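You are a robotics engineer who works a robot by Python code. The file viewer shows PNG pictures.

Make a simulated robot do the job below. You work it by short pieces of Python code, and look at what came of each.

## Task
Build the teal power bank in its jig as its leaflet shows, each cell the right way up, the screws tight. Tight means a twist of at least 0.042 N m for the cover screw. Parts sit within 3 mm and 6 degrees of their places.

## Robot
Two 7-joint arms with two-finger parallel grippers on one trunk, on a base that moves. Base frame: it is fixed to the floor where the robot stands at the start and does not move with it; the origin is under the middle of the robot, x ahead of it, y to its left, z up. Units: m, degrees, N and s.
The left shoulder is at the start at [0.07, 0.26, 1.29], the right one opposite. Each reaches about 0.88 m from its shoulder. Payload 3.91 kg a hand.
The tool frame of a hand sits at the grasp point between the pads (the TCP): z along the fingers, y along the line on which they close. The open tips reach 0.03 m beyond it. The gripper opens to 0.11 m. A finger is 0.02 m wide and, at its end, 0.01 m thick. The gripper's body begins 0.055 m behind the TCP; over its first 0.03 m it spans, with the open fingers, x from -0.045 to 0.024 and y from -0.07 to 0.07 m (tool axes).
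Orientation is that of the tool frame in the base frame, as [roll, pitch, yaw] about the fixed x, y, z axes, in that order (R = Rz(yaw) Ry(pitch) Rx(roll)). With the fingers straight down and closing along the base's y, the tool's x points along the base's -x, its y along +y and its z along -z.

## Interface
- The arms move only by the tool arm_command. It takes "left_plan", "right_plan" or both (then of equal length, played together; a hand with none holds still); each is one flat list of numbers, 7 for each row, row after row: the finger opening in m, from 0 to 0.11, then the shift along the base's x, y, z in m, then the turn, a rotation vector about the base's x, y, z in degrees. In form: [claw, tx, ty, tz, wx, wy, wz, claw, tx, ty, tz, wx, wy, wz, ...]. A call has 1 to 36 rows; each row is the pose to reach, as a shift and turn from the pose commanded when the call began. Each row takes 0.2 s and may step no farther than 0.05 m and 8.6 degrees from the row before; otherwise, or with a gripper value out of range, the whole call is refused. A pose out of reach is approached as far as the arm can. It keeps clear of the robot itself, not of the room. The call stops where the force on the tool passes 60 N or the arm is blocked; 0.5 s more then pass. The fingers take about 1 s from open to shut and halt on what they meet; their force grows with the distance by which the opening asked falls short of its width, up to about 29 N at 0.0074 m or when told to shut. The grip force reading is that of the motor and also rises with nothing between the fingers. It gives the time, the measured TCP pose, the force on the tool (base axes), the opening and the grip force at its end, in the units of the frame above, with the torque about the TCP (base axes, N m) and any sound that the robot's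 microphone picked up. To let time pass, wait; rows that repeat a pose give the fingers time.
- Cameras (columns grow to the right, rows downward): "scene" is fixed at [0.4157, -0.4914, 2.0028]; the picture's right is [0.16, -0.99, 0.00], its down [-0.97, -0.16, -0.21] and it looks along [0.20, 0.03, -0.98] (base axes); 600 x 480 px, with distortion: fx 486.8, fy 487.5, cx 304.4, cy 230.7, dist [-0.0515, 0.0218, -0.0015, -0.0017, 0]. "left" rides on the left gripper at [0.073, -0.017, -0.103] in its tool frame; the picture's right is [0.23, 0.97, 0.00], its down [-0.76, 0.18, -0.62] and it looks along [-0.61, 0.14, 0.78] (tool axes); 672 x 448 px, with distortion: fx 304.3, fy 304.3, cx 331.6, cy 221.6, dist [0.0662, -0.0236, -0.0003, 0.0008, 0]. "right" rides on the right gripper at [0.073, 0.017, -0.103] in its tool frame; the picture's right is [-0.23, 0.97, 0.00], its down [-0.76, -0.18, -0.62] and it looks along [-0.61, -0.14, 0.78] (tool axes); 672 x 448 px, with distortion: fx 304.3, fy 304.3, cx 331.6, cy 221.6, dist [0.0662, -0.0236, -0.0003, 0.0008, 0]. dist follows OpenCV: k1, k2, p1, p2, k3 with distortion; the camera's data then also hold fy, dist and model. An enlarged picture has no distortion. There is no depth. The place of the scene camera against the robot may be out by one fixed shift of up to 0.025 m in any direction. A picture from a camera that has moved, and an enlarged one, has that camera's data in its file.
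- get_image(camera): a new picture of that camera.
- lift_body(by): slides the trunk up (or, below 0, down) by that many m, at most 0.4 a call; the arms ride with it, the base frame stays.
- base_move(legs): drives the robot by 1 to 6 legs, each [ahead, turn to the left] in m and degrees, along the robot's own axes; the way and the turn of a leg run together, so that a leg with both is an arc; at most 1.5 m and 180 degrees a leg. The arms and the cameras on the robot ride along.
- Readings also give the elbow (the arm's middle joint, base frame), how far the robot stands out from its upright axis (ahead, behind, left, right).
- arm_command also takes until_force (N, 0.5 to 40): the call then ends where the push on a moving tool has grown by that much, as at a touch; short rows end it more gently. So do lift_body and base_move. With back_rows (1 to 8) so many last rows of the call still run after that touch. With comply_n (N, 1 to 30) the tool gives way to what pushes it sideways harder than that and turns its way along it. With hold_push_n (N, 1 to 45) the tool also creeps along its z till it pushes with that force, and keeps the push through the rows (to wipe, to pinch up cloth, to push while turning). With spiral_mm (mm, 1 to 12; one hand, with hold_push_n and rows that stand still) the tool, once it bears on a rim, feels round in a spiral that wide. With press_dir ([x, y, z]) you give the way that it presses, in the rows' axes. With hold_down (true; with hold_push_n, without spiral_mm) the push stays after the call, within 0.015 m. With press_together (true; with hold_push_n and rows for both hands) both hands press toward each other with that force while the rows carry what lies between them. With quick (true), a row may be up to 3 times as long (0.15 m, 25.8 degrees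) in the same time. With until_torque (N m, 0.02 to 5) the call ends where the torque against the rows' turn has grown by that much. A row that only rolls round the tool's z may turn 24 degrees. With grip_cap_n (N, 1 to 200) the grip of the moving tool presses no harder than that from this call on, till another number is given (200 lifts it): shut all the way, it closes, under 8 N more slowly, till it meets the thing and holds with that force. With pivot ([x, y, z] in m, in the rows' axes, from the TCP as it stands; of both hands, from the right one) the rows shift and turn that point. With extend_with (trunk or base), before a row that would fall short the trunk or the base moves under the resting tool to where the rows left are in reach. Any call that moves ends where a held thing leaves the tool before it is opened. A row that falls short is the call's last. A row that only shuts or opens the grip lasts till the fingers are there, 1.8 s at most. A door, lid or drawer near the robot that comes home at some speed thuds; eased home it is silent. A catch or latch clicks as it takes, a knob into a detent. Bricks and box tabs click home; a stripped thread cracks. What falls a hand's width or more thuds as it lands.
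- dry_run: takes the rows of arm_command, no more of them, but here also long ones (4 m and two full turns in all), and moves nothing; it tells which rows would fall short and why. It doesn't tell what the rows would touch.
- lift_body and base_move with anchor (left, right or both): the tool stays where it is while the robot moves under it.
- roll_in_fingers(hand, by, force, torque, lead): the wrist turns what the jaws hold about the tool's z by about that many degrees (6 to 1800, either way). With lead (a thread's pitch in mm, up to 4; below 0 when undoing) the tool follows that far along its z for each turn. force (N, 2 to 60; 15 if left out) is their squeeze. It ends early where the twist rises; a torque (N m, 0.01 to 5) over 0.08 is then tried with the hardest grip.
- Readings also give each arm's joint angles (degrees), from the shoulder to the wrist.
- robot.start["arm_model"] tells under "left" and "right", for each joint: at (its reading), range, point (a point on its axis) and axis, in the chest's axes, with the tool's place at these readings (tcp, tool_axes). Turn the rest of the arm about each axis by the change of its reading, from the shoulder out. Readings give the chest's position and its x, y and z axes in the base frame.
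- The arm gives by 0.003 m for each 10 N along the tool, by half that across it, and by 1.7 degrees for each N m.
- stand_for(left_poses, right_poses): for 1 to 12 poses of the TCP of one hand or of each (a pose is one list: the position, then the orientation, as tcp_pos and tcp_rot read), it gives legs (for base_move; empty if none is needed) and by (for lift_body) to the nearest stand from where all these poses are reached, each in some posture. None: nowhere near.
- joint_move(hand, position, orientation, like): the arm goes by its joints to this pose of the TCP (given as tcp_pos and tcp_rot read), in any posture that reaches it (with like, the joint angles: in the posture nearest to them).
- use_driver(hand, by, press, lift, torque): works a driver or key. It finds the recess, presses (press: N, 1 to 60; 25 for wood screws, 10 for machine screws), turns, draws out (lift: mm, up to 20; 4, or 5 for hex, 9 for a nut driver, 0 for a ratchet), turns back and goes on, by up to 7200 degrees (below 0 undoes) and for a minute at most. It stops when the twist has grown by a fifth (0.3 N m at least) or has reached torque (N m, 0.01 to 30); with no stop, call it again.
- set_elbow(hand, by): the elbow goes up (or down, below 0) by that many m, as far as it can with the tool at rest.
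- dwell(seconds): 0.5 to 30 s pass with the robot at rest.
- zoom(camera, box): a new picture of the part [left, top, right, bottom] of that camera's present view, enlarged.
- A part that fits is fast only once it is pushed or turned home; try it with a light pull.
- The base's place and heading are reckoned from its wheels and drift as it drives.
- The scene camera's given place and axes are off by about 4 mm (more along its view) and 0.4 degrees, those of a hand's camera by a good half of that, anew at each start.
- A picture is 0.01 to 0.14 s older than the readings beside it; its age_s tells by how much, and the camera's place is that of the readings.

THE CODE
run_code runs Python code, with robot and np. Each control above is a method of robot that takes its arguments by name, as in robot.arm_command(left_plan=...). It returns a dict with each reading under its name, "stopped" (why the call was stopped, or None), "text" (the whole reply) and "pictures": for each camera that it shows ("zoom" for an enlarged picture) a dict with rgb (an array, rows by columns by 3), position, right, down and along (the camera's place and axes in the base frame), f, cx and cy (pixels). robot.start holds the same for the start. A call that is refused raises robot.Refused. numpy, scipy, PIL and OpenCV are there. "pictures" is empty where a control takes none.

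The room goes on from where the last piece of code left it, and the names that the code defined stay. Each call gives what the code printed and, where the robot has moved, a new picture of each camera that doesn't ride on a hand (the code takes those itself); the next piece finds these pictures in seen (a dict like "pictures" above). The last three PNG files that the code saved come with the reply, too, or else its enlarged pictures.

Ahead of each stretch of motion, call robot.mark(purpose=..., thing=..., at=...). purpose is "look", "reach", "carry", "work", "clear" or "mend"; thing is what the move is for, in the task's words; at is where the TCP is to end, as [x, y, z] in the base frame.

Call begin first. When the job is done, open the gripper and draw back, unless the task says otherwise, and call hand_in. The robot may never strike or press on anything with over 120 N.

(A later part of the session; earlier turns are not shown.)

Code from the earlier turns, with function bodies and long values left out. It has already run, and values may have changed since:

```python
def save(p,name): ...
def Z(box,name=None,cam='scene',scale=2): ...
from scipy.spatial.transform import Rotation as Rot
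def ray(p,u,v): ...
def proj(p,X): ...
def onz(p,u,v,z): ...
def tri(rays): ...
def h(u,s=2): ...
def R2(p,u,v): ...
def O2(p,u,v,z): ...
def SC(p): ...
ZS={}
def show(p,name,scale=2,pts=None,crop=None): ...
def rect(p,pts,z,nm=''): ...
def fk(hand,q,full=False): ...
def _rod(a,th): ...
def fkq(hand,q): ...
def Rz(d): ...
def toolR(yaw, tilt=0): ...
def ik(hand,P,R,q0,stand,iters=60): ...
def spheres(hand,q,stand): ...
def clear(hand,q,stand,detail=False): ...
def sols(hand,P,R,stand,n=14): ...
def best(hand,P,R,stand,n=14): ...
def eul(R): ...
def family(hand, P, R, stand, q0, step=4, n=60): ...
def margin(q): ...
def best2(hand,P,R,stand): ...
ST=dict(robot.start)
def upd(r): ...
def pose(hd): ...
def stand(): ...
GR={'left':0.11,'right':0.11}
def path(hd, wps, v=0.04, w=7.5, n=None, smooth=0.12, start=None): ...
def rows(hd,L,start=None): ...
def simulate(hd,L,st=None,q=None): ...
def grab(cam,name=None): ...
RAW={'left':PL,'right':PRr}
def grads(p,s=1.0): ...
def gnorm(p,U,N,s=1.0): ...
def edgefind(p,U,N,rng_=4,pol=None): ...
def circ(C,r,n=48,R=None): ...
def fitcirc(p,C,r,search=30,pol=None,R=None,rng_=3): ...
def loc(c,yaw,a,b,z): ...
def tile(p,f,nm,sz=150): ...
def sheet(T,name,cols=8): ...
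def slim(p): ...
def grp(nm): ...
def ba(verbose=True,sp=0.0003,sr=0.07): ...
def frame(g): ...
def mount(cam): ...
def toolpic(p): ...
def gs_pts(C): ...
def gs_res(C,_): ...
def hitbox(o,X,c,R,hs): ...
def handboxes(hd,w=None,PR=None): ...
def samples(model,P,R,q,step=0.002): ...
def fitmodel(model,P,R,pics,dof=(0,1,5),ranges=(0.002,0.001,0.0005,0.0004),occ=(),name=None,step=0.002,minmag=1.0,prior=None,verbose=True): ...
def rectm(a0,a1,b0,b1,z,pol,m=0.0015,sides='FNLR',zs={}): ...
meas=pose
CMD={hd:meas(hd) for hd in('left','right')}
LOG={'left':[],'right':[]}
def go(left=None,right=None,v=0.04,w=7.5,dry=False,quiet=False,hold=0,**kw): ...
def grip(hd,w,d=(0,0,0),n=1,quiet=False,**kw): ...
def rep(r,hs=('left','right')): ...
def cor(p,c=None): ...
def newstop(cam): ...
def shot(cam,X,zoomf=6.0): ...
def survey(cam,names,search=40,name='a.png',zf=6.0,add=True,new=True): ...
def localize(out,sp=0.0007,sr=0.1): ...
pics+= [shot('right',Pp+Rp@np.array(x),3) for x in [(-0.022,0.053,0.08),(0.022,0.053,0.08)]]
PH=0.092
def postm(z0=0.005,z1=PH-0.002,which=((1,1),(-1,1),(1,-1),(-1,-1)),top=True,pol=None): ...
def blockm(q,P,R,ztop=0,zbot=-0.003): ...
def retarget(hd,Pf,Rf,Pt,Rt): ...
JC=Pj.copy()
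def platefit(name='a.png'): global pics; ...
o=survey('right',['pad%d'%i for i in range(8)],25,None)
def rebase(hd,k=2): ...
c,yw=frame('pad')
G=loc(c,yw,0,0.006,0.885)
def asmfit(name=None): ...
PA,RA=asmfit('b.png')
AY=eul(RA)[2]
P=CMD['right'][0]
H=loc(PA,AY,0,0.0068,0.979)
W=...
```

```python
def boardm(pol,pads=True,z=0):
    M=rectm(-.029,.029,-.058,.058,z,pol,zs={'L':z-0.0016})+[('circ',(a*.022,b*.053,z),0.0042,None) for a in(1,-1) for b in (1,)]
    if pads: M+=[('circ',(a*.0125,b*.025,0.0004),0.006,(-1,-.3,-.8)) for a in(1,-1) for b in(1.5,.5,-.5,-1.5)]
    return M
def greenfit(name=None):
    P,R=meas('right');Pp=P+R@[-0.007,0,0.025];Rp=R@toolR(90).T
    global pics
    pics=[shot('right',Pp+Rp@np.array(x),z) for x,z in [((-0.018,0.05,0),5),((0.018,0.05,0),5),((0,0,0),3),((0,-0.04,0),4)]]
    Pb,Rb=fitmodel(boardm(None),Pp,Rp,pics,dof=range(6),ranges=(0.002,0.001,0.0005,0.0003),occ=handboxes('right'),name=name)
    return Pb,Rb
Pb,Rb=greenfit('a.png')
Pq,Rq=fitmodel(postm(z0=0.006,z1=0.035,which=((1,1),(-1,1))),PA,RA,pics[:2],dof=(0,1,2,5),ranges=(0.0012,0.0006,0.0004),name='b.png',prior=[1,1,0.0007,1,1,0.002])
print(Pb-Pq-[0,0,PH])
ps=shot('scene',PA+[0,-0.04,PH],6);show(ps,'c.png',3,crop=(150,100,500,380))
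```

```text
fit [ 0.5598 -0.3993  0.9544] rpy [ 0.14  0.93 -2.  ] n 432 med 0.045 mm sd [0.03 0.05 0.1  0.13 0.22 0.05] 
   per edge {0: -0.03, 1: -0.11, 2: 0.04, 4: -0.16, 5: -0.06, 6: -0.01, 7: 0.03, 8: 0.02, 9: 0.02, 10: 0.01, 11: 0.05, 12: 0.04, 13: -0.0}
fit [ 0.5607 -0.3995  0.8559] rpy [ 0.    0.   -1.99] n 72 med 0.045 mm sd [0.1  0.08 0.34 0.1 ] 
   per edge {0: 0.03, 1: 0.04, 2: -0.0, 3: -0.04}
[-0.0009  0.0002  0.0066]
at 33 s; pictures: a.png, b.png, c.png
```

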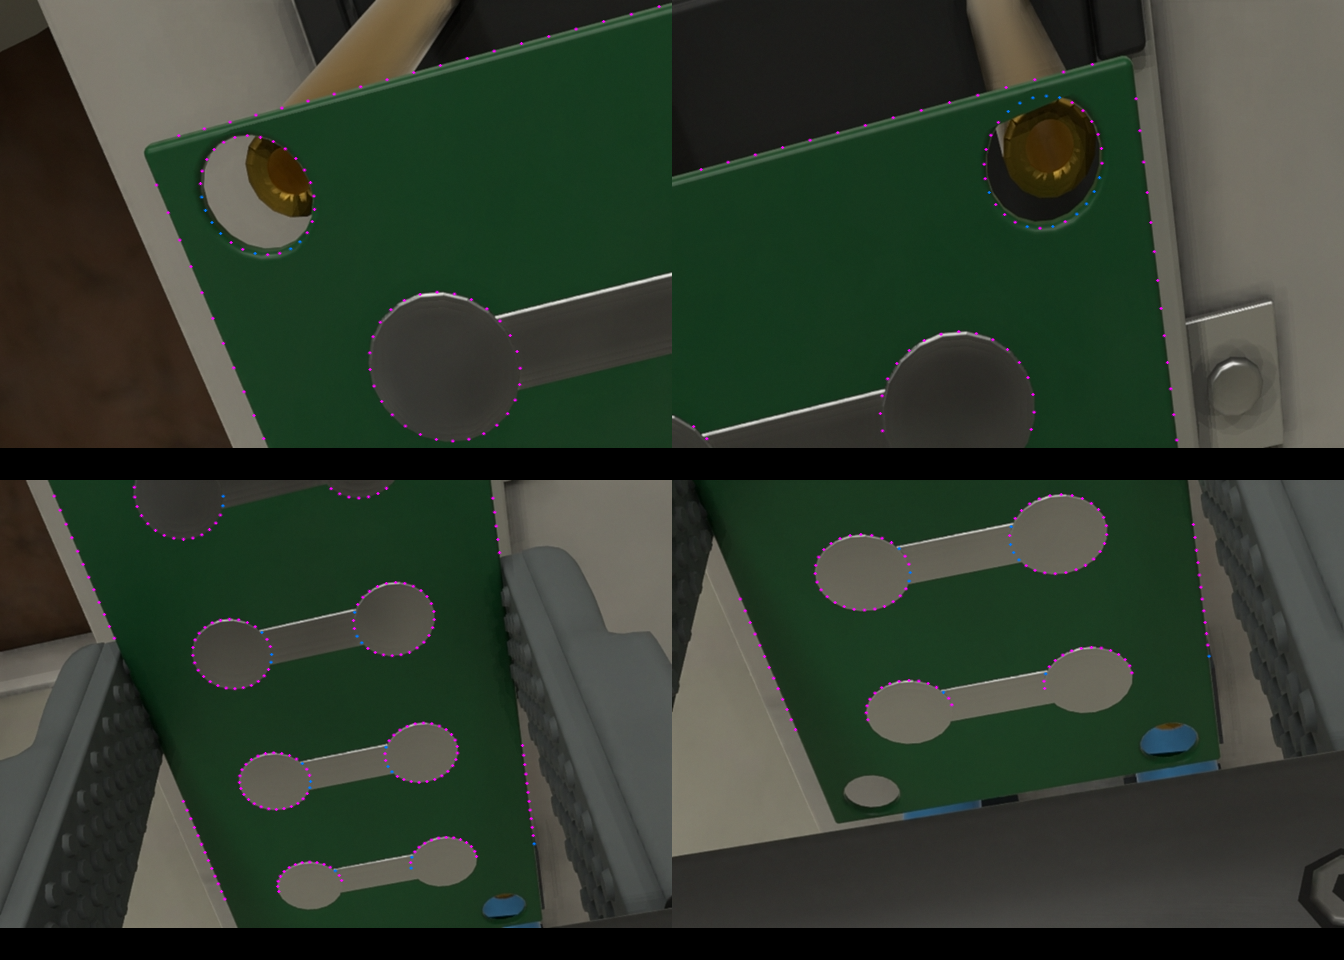

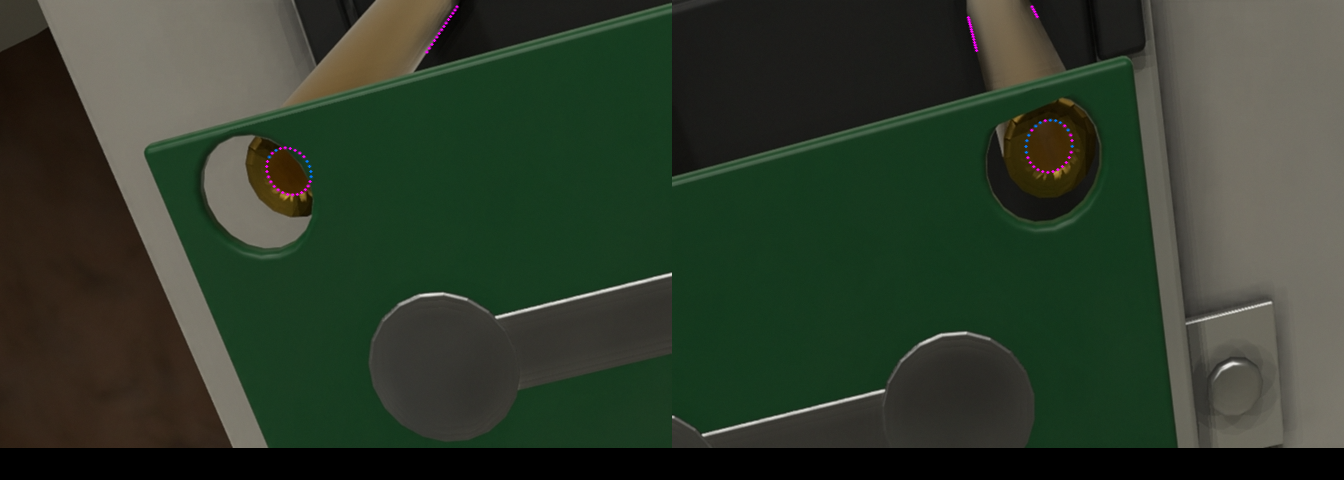

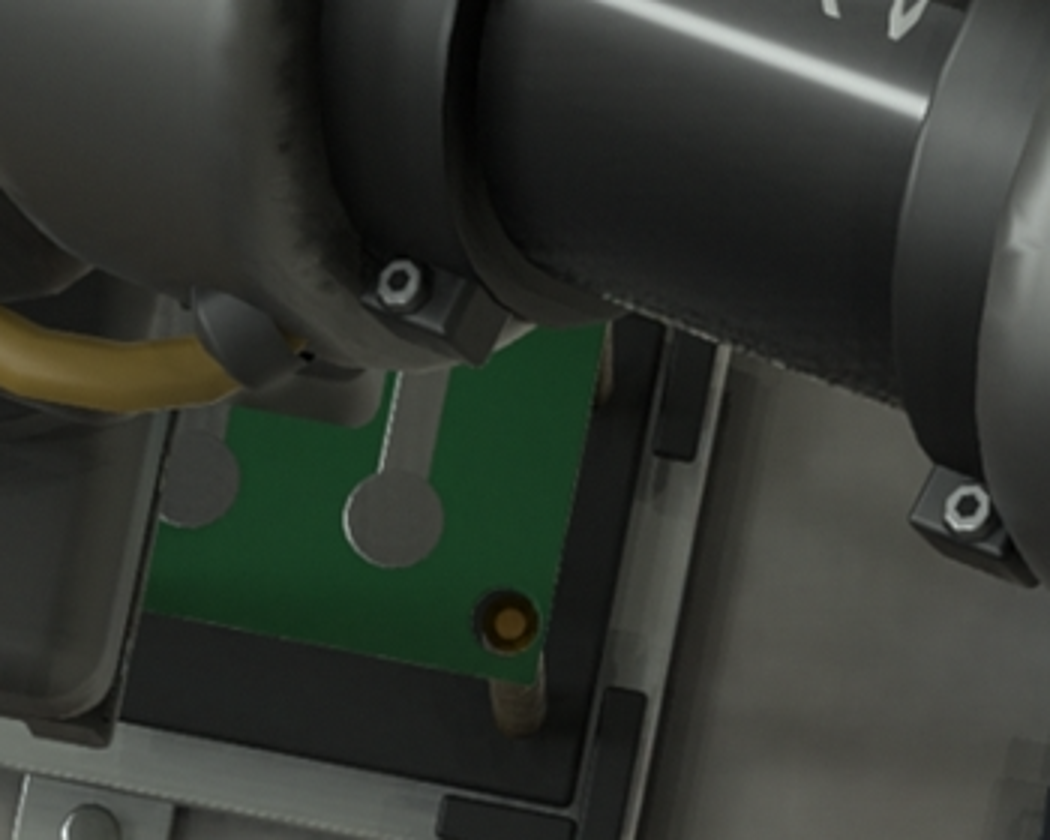

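```python
def runL(hd,L,quiet=False,**kw):
    r=upd(robot.arm_command(**{hd+'_plan':rows(hd,L,CMD[hd])},**kw));GR[hd]=L[-1][2];P,R=meas(hd)
    if r['stopped'] is None and 'hold_push_n' not in kw:
        CMD[hd]=L[-1][:2];LOG[hd].append(np.r_[(P-CMD[hd][0])*1e3,Rot.from_matrix(R@CMD[hd][1].T).as_rotvec(degrees=True)])
        if not quiet: print(hd,'meas-cmd',LOG[hd][-1].round(2))
    else:
        pts=np.array([CMD[hd][0]]+[x[0] for x in L]);dense=np.vstack([np.linspace(a_,b_,20) for a_,b_ in zip(pts,pts[1:])]);i=np.argmin(np.linalg.norm(dense-P,axis=1))
        CMD[hd]=(dense[i],L[min(i//20,len(L)-1)][1])
    if not quiet: rep(r,(hd,))
    return r
def lower(hd,a,R,slow,total,s1=0.0015,s2=0.005,first=2,**kw):
    P0,R0=CMD[hd];L=[];g=GR[hd];a=np.array(a,float)
    for k in range(1,first+1):
        f=k/first;L.append((P0+(a-P0)*f,Rot.from_rotvec(Rot.from_matrix(R@R0.T).as_rotvec()*f).as_matrix()@R0,g))
    d=0
    while d<total-1e-6:
        d=min(total,d+(s1 if d<slow-1e-6 else s2));L.append((a-[0,0,d],R,g))
    return runL(hd,L,**kw)
a,Ra=retarget('right',Pb,Rb,[Pq[0]-0.00005,Pq[1]-0.00005,Pb[2]-0.002],Rq@Rot.from_euler('y',0.6,degrees=True).as_matrix())
r=lower('right',a,Ra,0.006,a[2]-0.8915,until_force=4)
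newstop('right');show(RAW['right'],'a.png')
```

```text
right meas-cmd [ 0.11  0.82 -1.8   0.04  0.23  0.16]
t 38.1 stopped: None
  right [0.5623, -0.3922, 0.8897] [179.9, 0.1, 88.2] F [-0.6, -0.3, 0.5] M [0.03, 0.0, -0.02] w 0.0567 g 25.8
     q [89.4, 28.0, -123.5, 113.4, -58.6, -13.4, -105.4] {'shelf': 0.155, 'back': 0.302, 'wall': 0.185, 'bench': 0.075}
at 38 s; pictures: scene, a.png
```

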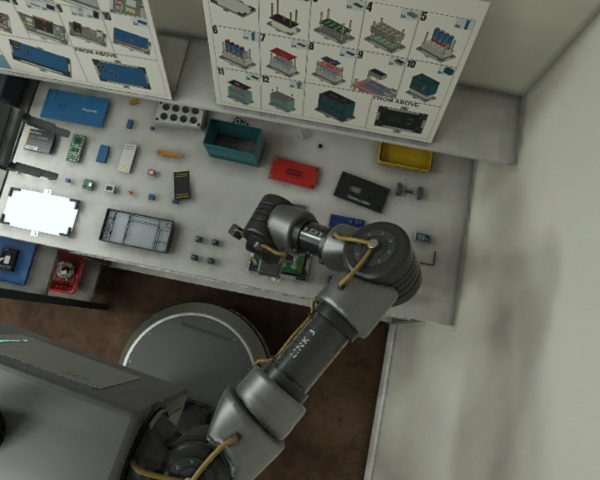

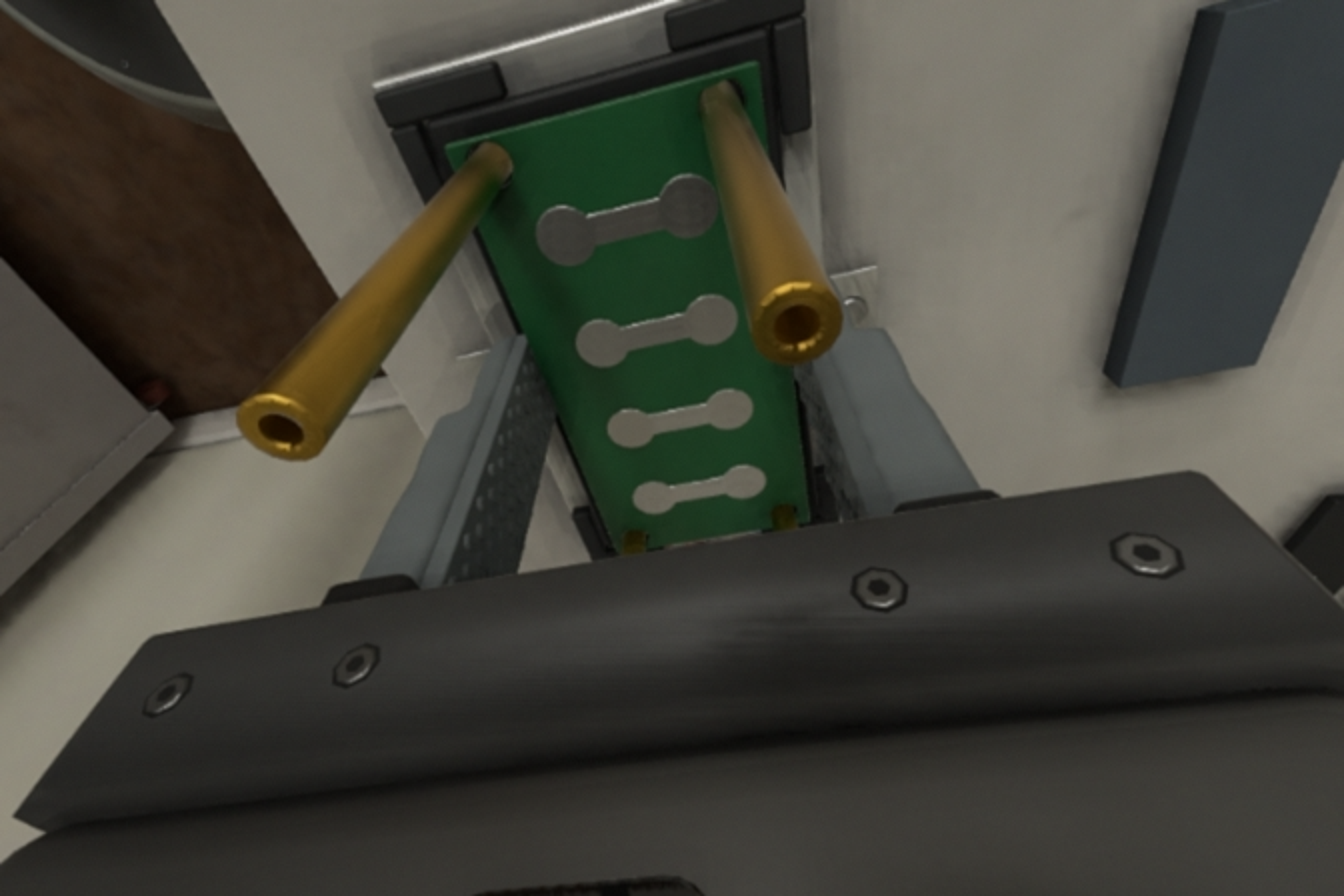

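```python
robot.mark(purpose='clear',thing='green board',at=[0.56,-0.56,1.16])
grip('right',0.072,(0,0,0.001),n=1,quiet=True)
P=CMD['right'][0]
W=[(P+[0,0,0.11],None,None),([0.565,-0.53,1.12],None,0.04)]
r=go(right=W,v=0.04)
newstop('left');p=shot('left',[0.92,-0.1,0.87],2.2);show(p,'a.png');pL=p
ps=shot('scene',PA+[0,0,0.04],6);show(ps,'b.png')
```

```text
right meas-cmd [-0.9   1.    0.6   0.03 -0.17  0.06]
t 41.7 stopped: None
  right [0.5641, -0.529, 1.1206] [179.5, 0.1, 88.1] F [-0.1, -0.1, -0.4] M [-0.02, 0.03, 0.02] w 0.045 g 0.1
     q [123.4, 49.3, -121.7, 120.0, -74.8, 15.1, -120.4] {'shelf': 0.161, 'back': 0.308, 'wall': 0.085, 'bench': 0.303}
at 42 s; pictures: scene, a.png, b.png
```

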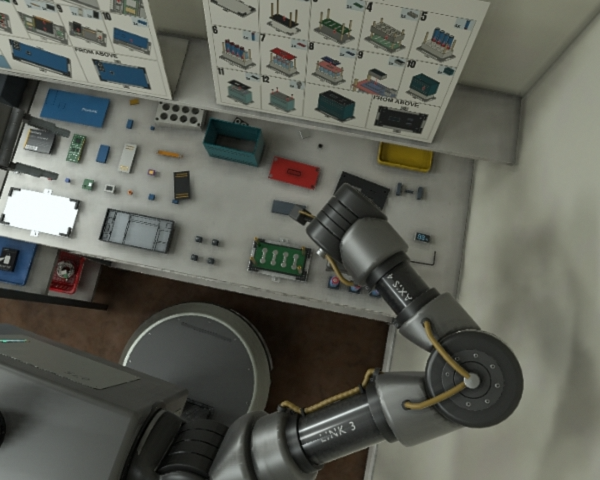

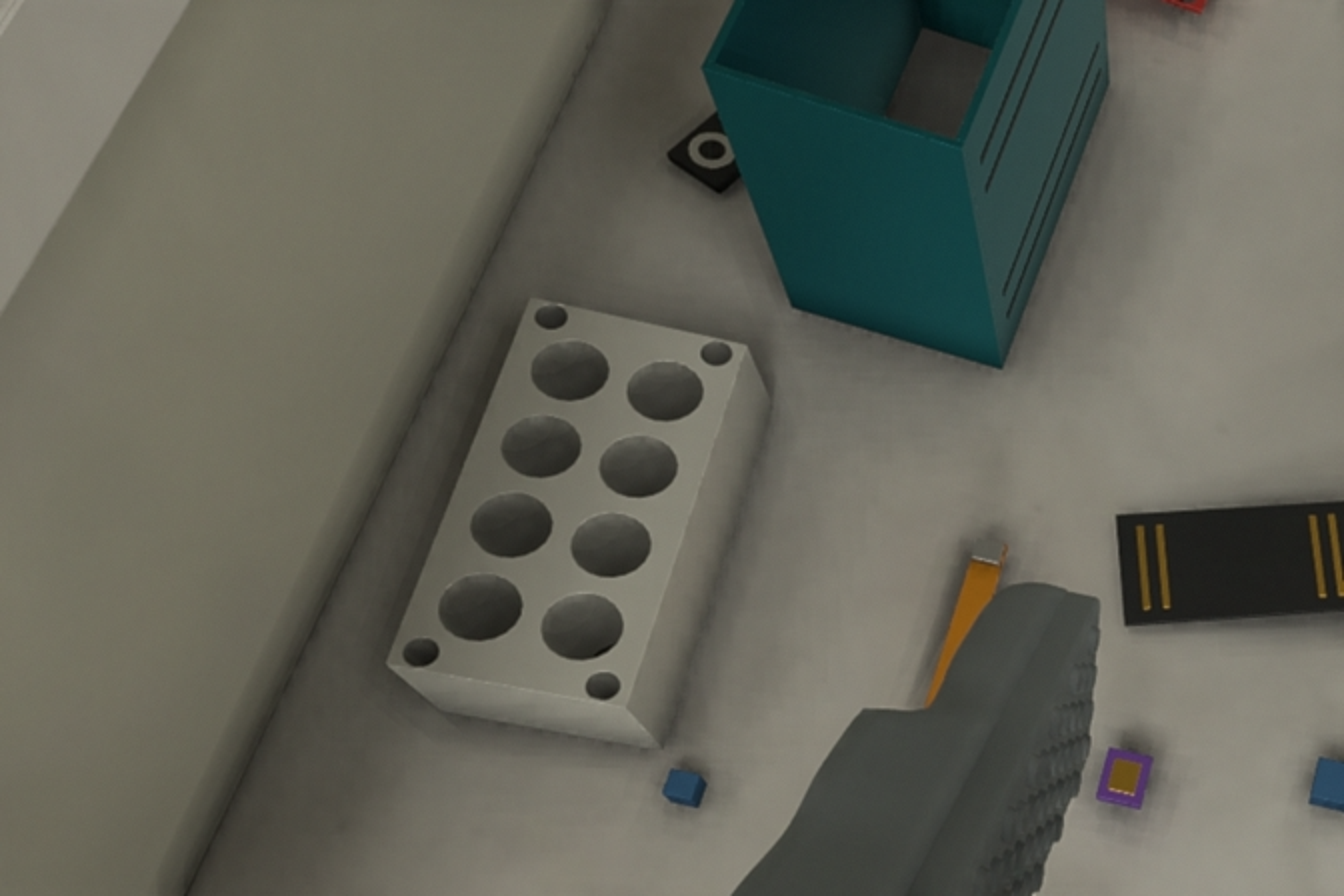

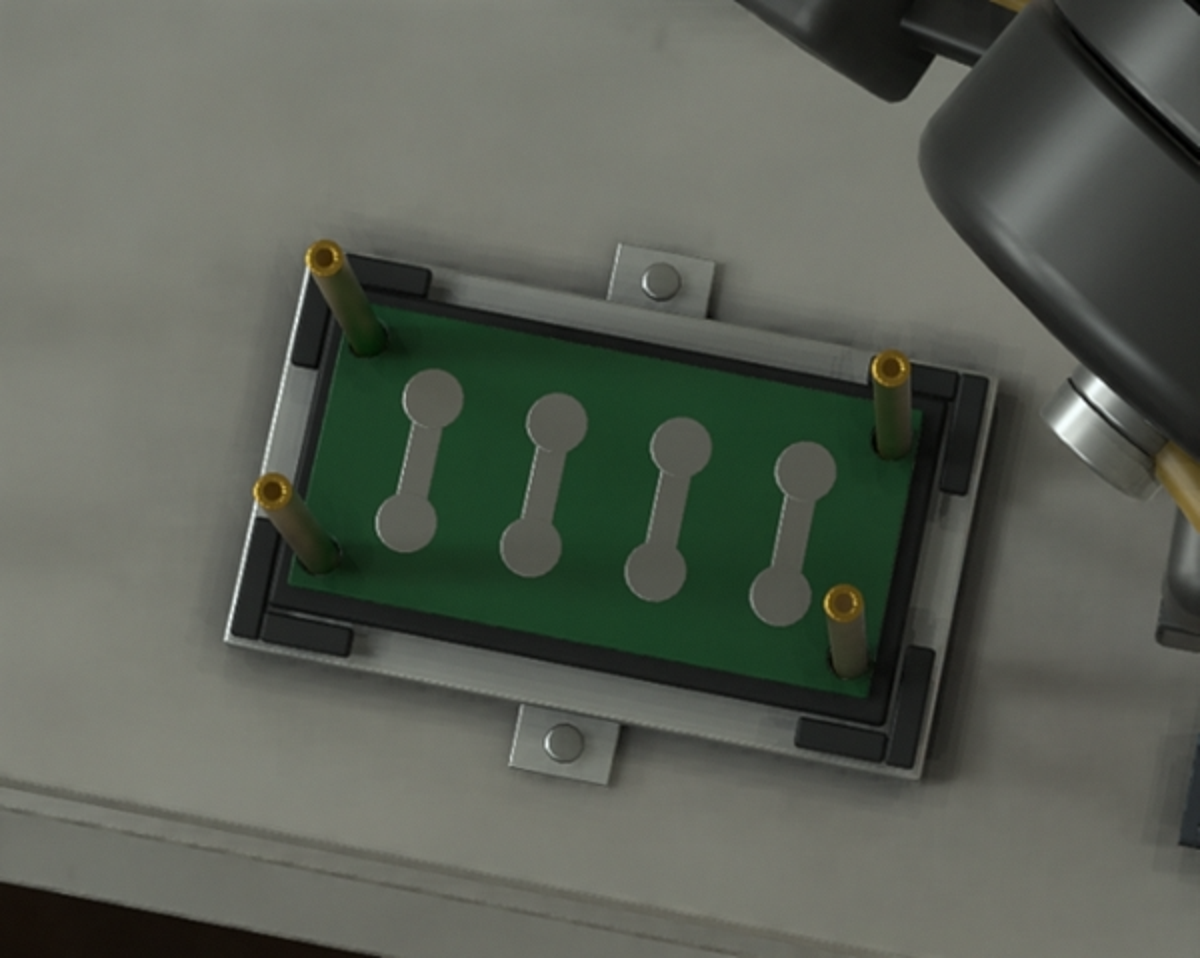

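```python
q=cor(pL)
print('back wall',[O2(q,*u,0.8496) for u in [(604,10),(420,410),(300,660),(190,885)]])
qs=cor(ZS['holder']);o1,d1=R2(qs,0,220);_,d2=R2(qs,1199,435);n=np.cross(d1,d2)
for u in [(0,315),(188,0)]:
    o,d=R2(q,*u);print('shelf low edge',o+d*((o1-o)@n)/(d@n))
PA,RA=asmfit();AY=eul(RA)[2]
HC,HY=frame('hole');print(HC,HY)
TH=58
RH=toolR(-90+HY,TH);GH=loc(HC,HY,0,0.004,0.8775)
def holderpath(st):
    s=(np.array(CMD['left'][0])+[0,0,st[3]-stand()[3]],CMD['left'][1])
    return path('left',[([0.72,-0.03,0.975],RH,0.076),([0.84,-0.06,0.945],None,None),(GH+[0,0.01,0.04],None,None),(GH,None,None)],start=s)
for cz in [1.29,1.22,1.15,1.08]:
    st=stand()[:3]+(cz,);print(cz);qq=simulate('left',holderpath(st),st)
    L=path('left',[(GH+[0,0,0.04],None,None),([0.70,-0.10,0.93],None,None),([0.58,-0.30,1.02],toolR(-90+AY,TH),None),([0.561,-0.396,1.0],None,None),([0.561,-0.396,0.89],None,None)],start=(GH,RH))
    simulate('left',L,st,qq)
```

```text
back wall [array([ 0.9381, -0.2805,  0.8496]), array([ 0.9417, -0.1233,  0.8496]), array([ 0.9448, -0.0405,  0.8496]), array([0.9477, 0.0257, 0.8496])]
shelf low edge [0.8049 0.024  1.1074]
shelf low edge [ 0.8035 -0.0166  1.1075]
fit [ 0.5613 -0.3996  0.856 ] rpy [ 0.    0.   -1.99] n 178 med 0.075 mm sd [0.04 0.04 0.04] 
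   per edge {0: 0.2, 1: -0.01, 2: 0.06, 3: 0.01, 4: 0.06, 5: -0.08, 6: 0.09, 7: -0.07}
[ 0.8785 -0.0926  0.8773] 0.5509713609252405
1.29
sim left [  68.   17. -105.   33.  -18.   51. -127.] err 0.0000 min margin 24 min clear -0.036 {'shelf': -0.002, 'back': 0.009, 'wall': 0.776, 'bench': 0.021}
sim left [  59.    1. -101.   84.  -14.  -15. -116.] err 0.0000 min margin 24 min clear -0.030 {'shelf': 0.154, 'back': 0.301, 'wall': 0.458, 'bench': 0.033}
1.22
sim left [  75.   24. -102.   51.  -23.   43. -124.] err 0.0000 min margin 24 min clear -0.033 {'shelf': 0.002, 'back': 0.009, 'wall': 0.776, 'bench': 0.021}
sim left [  67.    1. -100.   93.  -18.  -19. -106.] err 0.0000 min margin 24 min clear -0.026 {'shelf': 0.128, 'back': 0.273, 'wall': 0.458, 'bench': 0.033}
1.15
sim left [  81.   29.  -99.   60.  -28.   40. -121.] err 0.0000 min margin 23 min clear -0.031 {'shelf': 0.008, 'back': 0.009, 'wall': 0.776, 'bench': 0.021}
sim left [ 76.   1. -98. 100. -23. -21. -95.] err 0.0000 min margin 24 min clear -0.020 {'shelf': 0.112, 'back': 0.254, 'wall': 0.458, 'bench': 0.033}
1.08
sim left [  88.   31.  -97.   65.  -32.   39. -117.] err 0.0000 min margin 23 min clear -0.030 {'shelf': 0.014, 'back': 0.009, 'wall': 0.776, 'bench': 0.021}
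sim left [ 86.   1. -94. 104. -29. -19. -84.] err 0.0000 min margin 24 min clear -0.013 {'shelf': 0.105, 'back': 0.244, 'wall': 0.458, 'bench': 0.033}
at 42 s; pictures: 199_zoom.png
```

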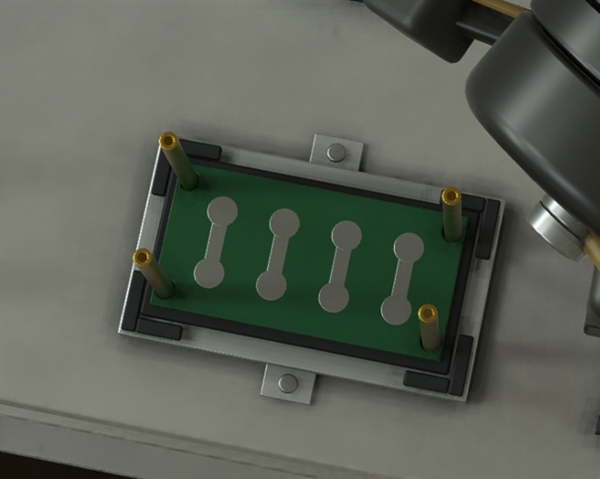

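```python
def clear(hand,q,stand,detail=False):
    C,r=spheres(hand,q,stand)
    xs=C[:,0]-0.029*(C[:,1]+0.84)
    dx=np.maximum(0.779-xs,0);dz=np.maximum(1.105-C[:,2],0)
    shelf=np.hypot(dx,dz)-r; back=0.925-xs-r; wall=C[:,1]+0.825+0.029*(C[:,0]-0.3)-r
    bench=np.hypot(np.maximum(0.475-xs,0),np.maximum(C[:,2]-0.85,0))-r
    d=dict(shelf=shelf.min(),back=back.min(),wall=wall.min(),bench=bench.min())
    return {k:round(float(v),3) for k,v in d.items()} if detail else min(d.values())
def simulate(hd,L,st=None,q=None,pr=True):
    st=st or stand();q=np.array(ST[hd+'_joint angles'] if q is None else q,float);mc={};mm=99;em=0
    for p,R,g in L:
        q,e=ik(hd,p,R,q,st);mm=min(mm,margin(q));em=max(em,e)
        for k,v in clear(hd,q,st,True).items(): mc[k]=min(mc.get(k,9),v)
    if pr: print('sim',hd,q.round(),'err %.4f min margin %.0f'%(em,mm),mc)
    return q
for TH in (66,70):
  RH=toolR(-90+HY+1,TH);GH=loc(HC,HY,0,0.021,0.8496+0.003+0.01*np.sin(np.radians(TH))+0.03*np.cos(np.radians(TH)))
  for cz in [1.17,1.12]:
    st=stand()[:3]+(cz,);print(TH,cz,GH)
    s=(np.array(CMD['left'][0])+[0,0,st[3]-stand()[3]],CMD['left'][1])
    qq=simulate('left',path('left',[([0.73,0.03,0.935],RH,0.074),(GH+[-0.01,0.085,0.03],None,None),(GH+[0,0.06,0.022],None,None),(GH,None,None)],start=s),st)
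    simulate('left',path('left',[(GH+[0,0,0.032],None,None),([0.70,-0.07,0.915],None,None),([0.58,-0.25,1.0],toolR(-90+AY,TH),None),([0.561,-0.378,0.99],None,None),([0.561,-0.378,0.887],None,None)],start=(GH,RH)),st,qq)
```

```text
66 1.17 [ 0.8783 -0.0716  0.8739]
sim left [  75.   31.  -98.   58.  -19.   45. -121.] err 0.0000 min margin 24 {'shelf': 0.021, 'back': 0.006, 'wall': 0.811, 'bench': 0.027}
sim left [  67.    7.  -97.  101.  -13.  -19. -109.] err 0.0000 min margin 20 {'shelf': 0.02, 'back': 0.006, 'wall': 0.494, 'bench': 0.036}
66 1.12 [ 0.8783 -0.0716  0.8739]
sim left [  80.   33.  -96.   63.  -22.   42. -118.] err 0.0000 min margin 25 {'shelf': 0.025, 'back': 0.006, 'wall': 0.811, 'bench': 0.027}
sim left [  73.    7.  -96.  105.  -17.  -21. -101.] err 0.0000 min margin 18 {'shelf': 0.025, 'back': 0.006, 'wall': 0.494, 'bench': 0.036}
70 1.17 [ 0.8783 -0.0716  0.8723]
sim left [  73.   31.  -97.   56.  -14.   47. -120.] err 0.0000 min margin 24 {'shelf': 0.037, 'back': 0.006, 'wall': 0.816, 'bench': 0.019}
sim left [  65.    8.  -97.  101.   -8.  -17. -113.] err 0.0000 min margin 20 {'shelf': 0.037, 'back': 0.006, 'wall': 0.502, 'bench': 0.029}
70 1.12 [ 0.8783 -0.0716  0.8723]
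sim left [  77.   34.  -95.   62.  -17.   45. -117.] err 0.0000 min margin 25 {'shelf': 0.037, 'back': 0.006, 'wall': 0.816, 'bench': 0.019}
sim left [  71.    8.  -96.  105.  -12.  -20. -105.] err 0.0000 min margin 18 {'shelf': 0.042, 'back': 0.006, 'wall': 0.502, 'bench': 0.029}
at 42 s; pictures: none, as the robot has not moved
```

```python
TH=68;RH=toolR(-90+HY+1,TH);GH=loc(HC,HY,0,0.021,0.8496+0.003+0.01*np.sin(np.radians(TH))+0.03*np.cos(np.radians(TH)))
def lift(by,**kw):
    z0=ST['chest position'][2];r=upd(robot.lift_body(by=by,**kw));dz=ST['chest position'][2]-z0
    for hd in CMD:
        if kw.get('anchor') not in (hd,'both'): CMD[hd]=(CMD[hd][0]+[0,0,dz],CMD[hd][1])
    print('chest',ST['chest position']);rep(r);return r
robot.mark(purpose='reach',thing='cell holder',at=list(GH))
lift(-0.12)
W=[([0.73,0.03,0.935],RH,0.074),(GH+[-0.03,0.09,0.035],None,None)]
go(left=W,dry=True)
r=go(left=W,v=0.035)
o=survey('left',['hole%d'%i for i in range(8)],30,None);show(RAW['left'],'a.png')
```

```text
chest [0.1719, -0.1098, 1.1826]
t 43.8 stopped: None
  left [0.6604, 0.0608, 1.0002] [-179.8, -55.0, -90.2] F [1.3, -0.6, -0.9] M [0.01, -0.03, -0.04] w 0.0778 g 0.0
     q [89.2, 70.6, -94.4, 121.4, -35.7, 22.4, -111.0] {'shelf': 0.093, 'back': 0.226, 'wall': 0.912, 'bench': 0.167}
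  right [0.5636, -0.5288, 1.0022] [179.6, 0.5, 88.2] F [-0.1, -1.2, 1.0] M [0.01, 0.0, 0.0] w 0.0399 g 0.0
     q [123.4, 49.3, -121.5, 120.2, -75.1, 15.1, -120.3] {'shelf': 0.159, 'back': 0.305, 'wall': 0.087, 'bench': 0.205}
8 rows: every row is in reach
sim left [  76.   44.  -98.   69.  -18.   47. -122.] err 0.0000 min margin 24 {'shelf': 0.028, 'back': 0.039, 'wall': 0.904, 'bench': 0.058}
left meas-cmd [-2.03  0.02  0.39  0.1  -0.04 -0.26]
t 45.9 stopped: None
  left [0.8463, 0.0184, 0.9085] [-179.9, -67.9, -88.8] F [0.8, 0.2, -0.6] M [0.02, -0.04, 0.01] w 0.0739 g 0.2
     q [75.3, 44.8, -96.0, 69.9, -19.6, 46.5, -122.9] {'shelf': 0.028, 'back': 0.041, 'wall': 0.905, 'bench': 0.059}
left stop 15 hole0(7,-1) hole1(5,-0) hole2(4,1) hole3(3,1) hole4(5,-2) hole5(4,-1) hole6(3,0) hole7(2,1)
at 46 s; pictures: scene, a.png
```

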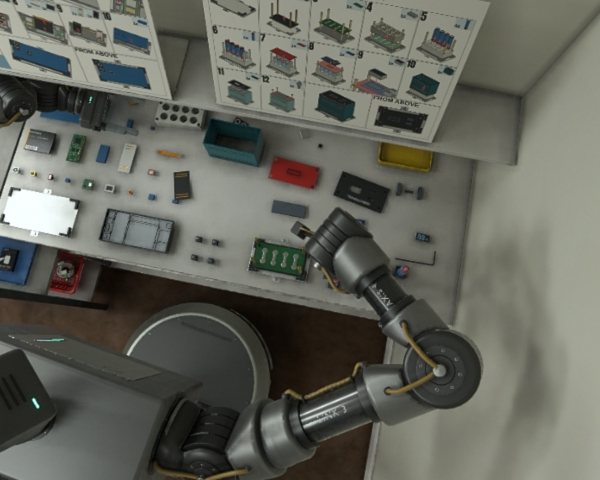

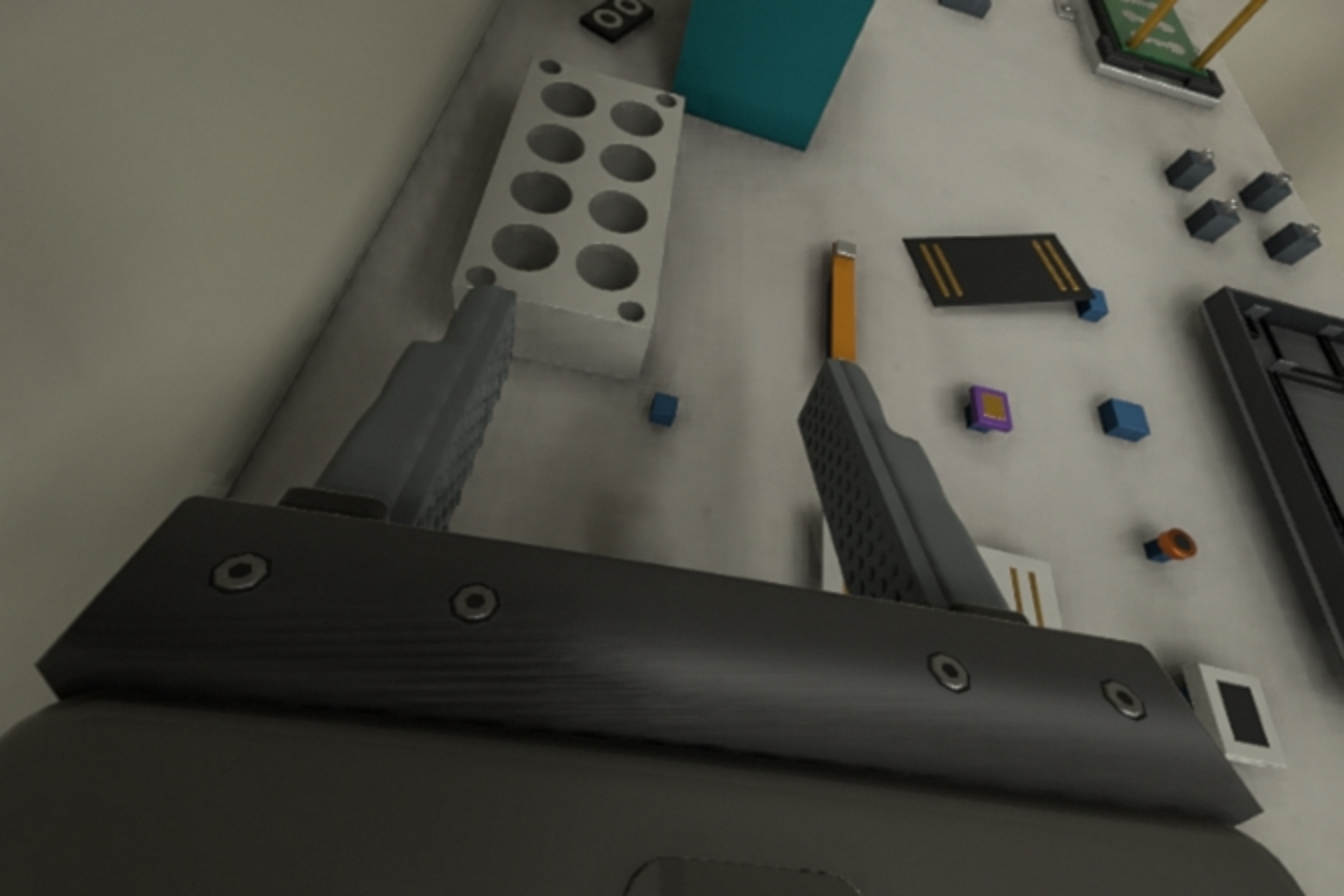

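```python
q=cor(toolpic({k:v for k,v in RAW['left'].items() if k!='stop'}))
for u in [(40,665),(1262,812)]:
    o_,d=R2(q,*u);print(o_+d*(0.022-o_[0])/d[0])
localize(o);q=cor(RAW['left']);print('wall',[O2(q,*u,0.8496) for u in [(497,10),(350,280),(232,490)]])
e=ba(False,0.0007,0.1);HC,HY=frame('hole');print(HC,HY)
rebase('left',1)
RH=toolR(-90+HY+1.5,TH);GH=loc(HC,HY,0,0.021,0.8496+0.0035+0.01*np.sin(np.radians(TH))+0.03*np.cos(np.radians(TH)))
W=[(GH+[-0.002,0.075,0.024],RH,0.072),(GH+[0,0.02,0.005],None,None),(GH,None,0.07)]
go(left=W,dry=True)
r=go(left=W,v=0.02)
o=survey('left',['hole%d'%i for i in range(8)],30,None);show(RAW['left'],'a.png')
```

```text
[ 0.022  -0.055  -0.0738]
[ 0.022   0.0564 -0.074 ]
stop 15 mm [-0.62  0.51 -1.29] deg [-0.019  0.061  0.068] cost 4.0
wall [array([ 0.9394, -0.2219,  0.8496]), array([ 0.9452, -0.0499,  0.8496]), array([0.9473, 0.026 , 0.8496])]
[ 0.8783 -0.0927  0.8774] 0.6032274013603147
5 rows: every row is in reach
sim left [  72.   30.  -96.   55.  -17.   46. -122.] err 0.0000 min margin 49 {'shelf': 0.026, 'back': 0.007, 'wall': 0.814, 'bench': 0.023}
left meas-cmd [ 0.69  0.48 -0.21 -0.1  -0.    0.2 ]
t 48.0 stopped: None
  left [0.8788, -0.0712, 0.8734] [-180.0, -68.1, -87.7] F [0.0, -0.2, -0.2] M [0.01, 0.01, 0.02] w 0.0702 g 0.0
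     q [72.4, 30.0, -95.9, 55.4, -16.9, 45.6, -121.7] {'shelf': 0.046, 'back': 0.008, 'wall': 0.815, 'bench': 0.023}
left stop 16 hole1(10,7) hole2(10,6) hole3(9,5) hole6(10,6) hole7(9,6)
at 48 s; pictures: scene, a.png
```

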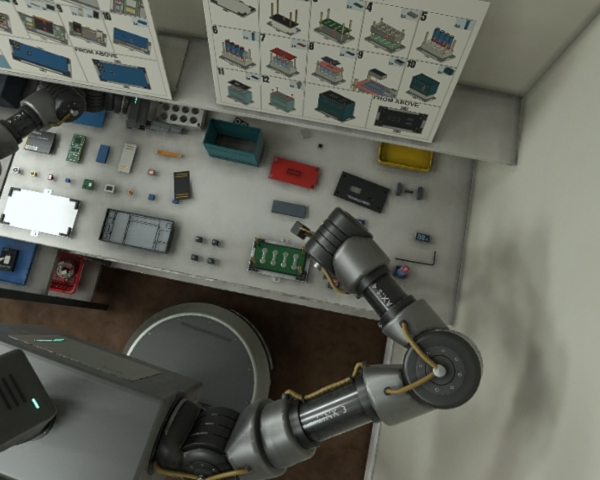

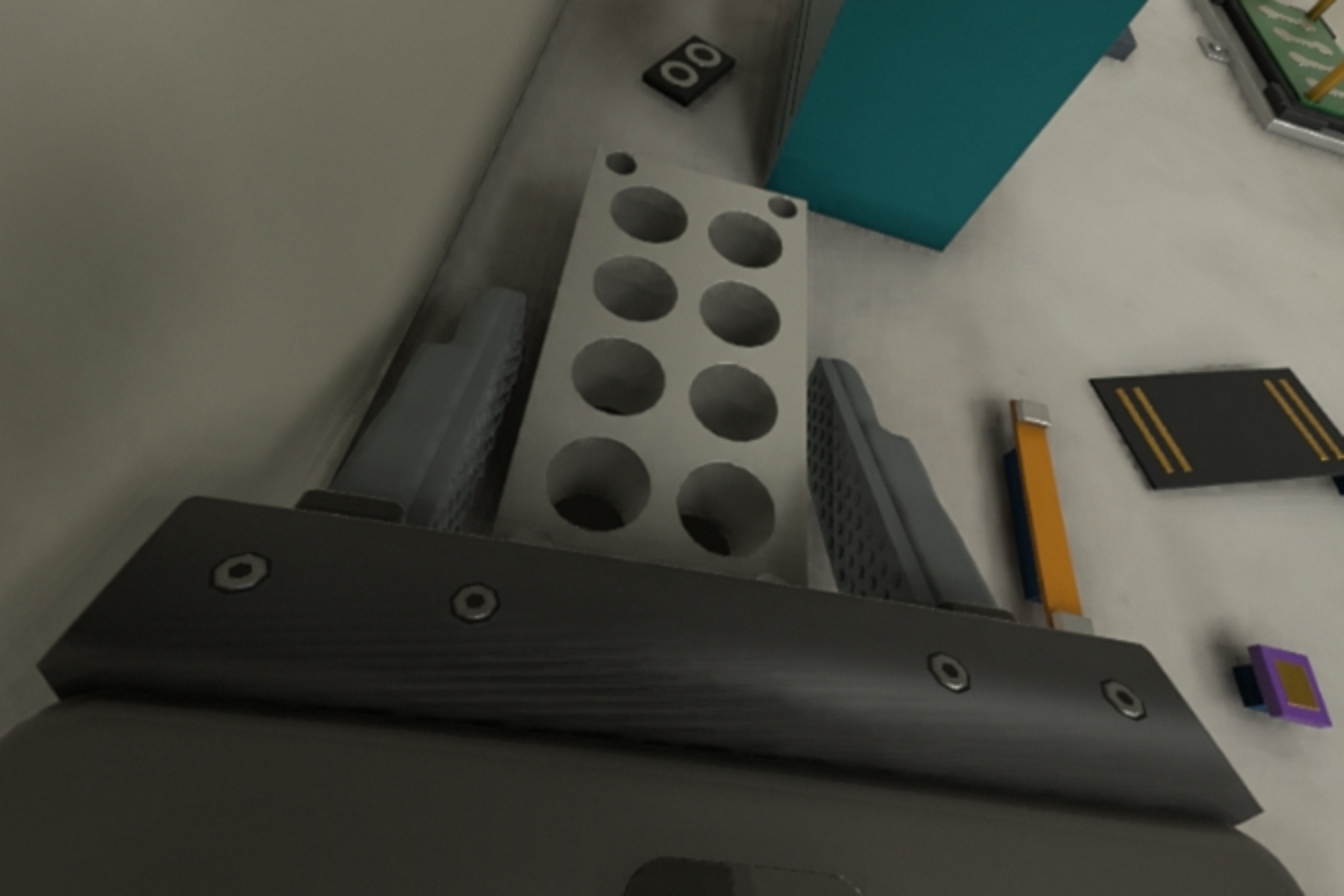

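```python
localize(o)
print('orange',tri([R2(cor(RAW['left']),1033,411),R2(q,844,248)]))
print('dark flex',tri([R2(cor(RAW['left']),1090,379),R2(q,903,238)]))
r=grip('left',0.047,n=3)
newstop('left');show(RAW['left'],'a.png')
```

```text
stop 16 mm [-0.67 -0.4   0.23] deg [ 0.044 -0.025 -0.04 ] cost 1.4
orange (array([ 0.7774, -0.1117,  0.8608]), [0.00026367996107819663, 0.00026367996107806095])
dark flex (array([ 0.7444, -0.1393,  0.8507]), [3.334167594095979e-05, 3.3341675940856725e-05])
t 49.0 stopped: None
  left [0.8789, -0.0714, 0.8733] [-180.0, -68.1, -87.7] F [-0.8, -0.4, 0.5] M [0.04, -0.01, 0.02] w 0.058 g 29.4
     q [72.4, 30.0, -95.9, 55.3, -16.9, 45.6, -121.7] {'shelf': 0.046, 'back': 0.007, 'wall': 0.815, 'bench': 0.023}
at 49 s; pictures: scene, a.png
```

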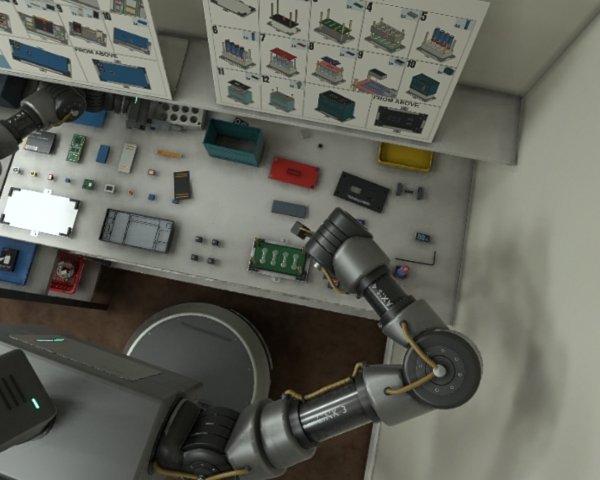

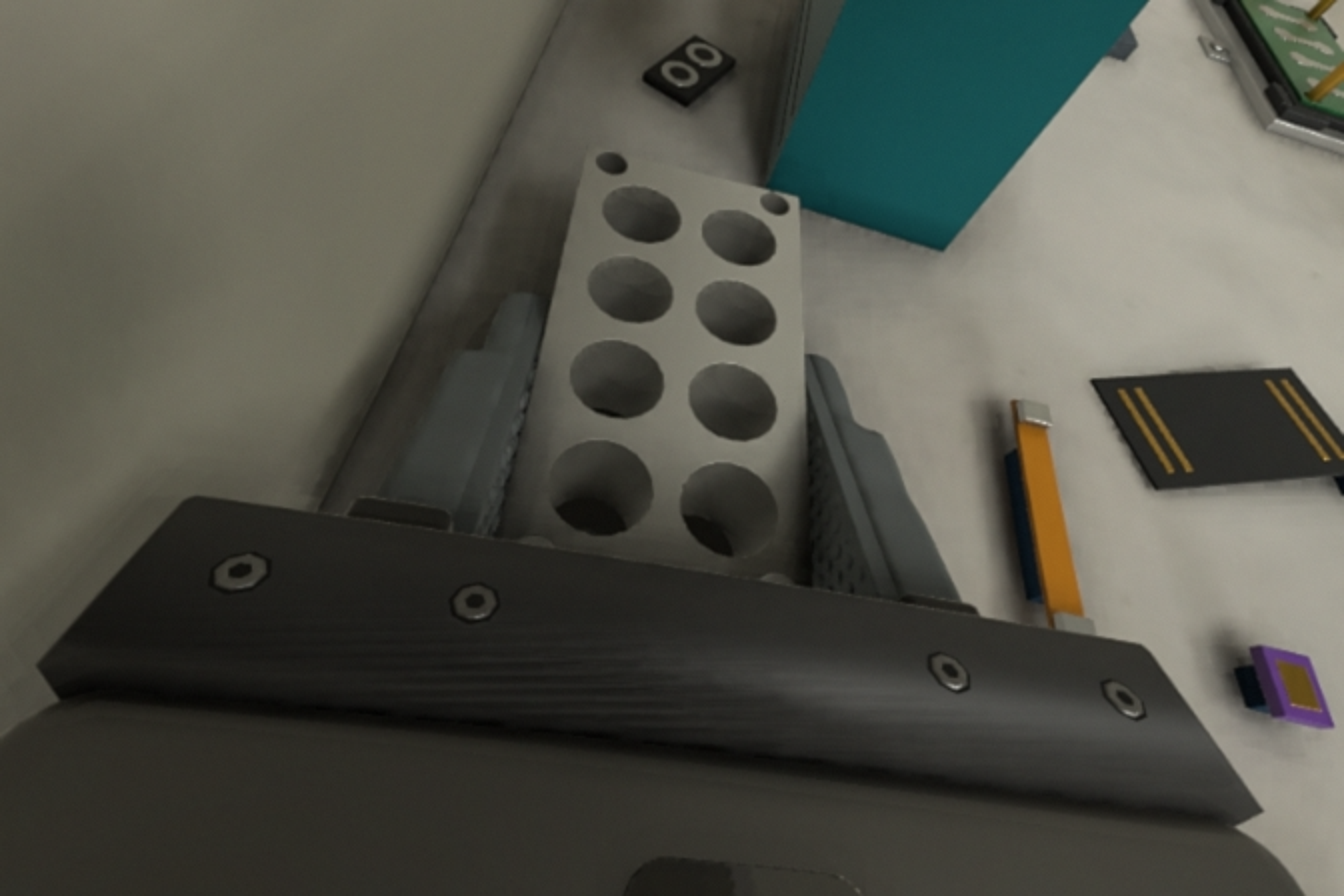

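```python
P,R=CMD['left'];H=loc(PA,AY,0,0.0213,0.9775);RHj=toolR(-90+AY,TH)
W=[(P+[-0.004,0,0.03],None,None),([0.73,-0.075,0.906],None,None),([0.64,-0.17,0.975],RHj,None),(H+[0.005,0.04,0.016],None,None),(H+[0,0,0.008],None,None),(H,None,None)]
go(left=W,dry=True)
robot.mark(purpose='carry',thing='cell holder',at=[H[0],H[1],0.886])
r=go(left=W,v=0.035)
newstop('left');show(RAW['left'],'a.png');ps=shot('scene',PA+[0,0,0.11],6);show(ps,'b.png')
```

```text
16 rows: every row is in reach
sim left [  73.    7.  -91.  107.  -20.  -21. -100.] err 0.0000 min margin 25 {'shelf': 0.03, 'back': 0.009, 'wall': 0.498, 'bench': 0.033}
left meas-cmd [ 1.2   0.29 -2.2  -0.2   0.16  0.22]
t 53.0 stopped: None
  left [0.5632, -0.378, 0.9753] [179.6, -68.2, -91.4] F [1.1, -0.5, -1.2] M [0.02, -0.02, -0.04] w 0.058 g 29.1
     q [73.3, 7.4, -91.4, 106.6, -18.7, -21.4, -100.2] {'shelf': 0.106, 'back': 0.248, 'wall': 0.5, 'bench': 0.127}
at 53 s; pictures: scene, a.png, b.png
```

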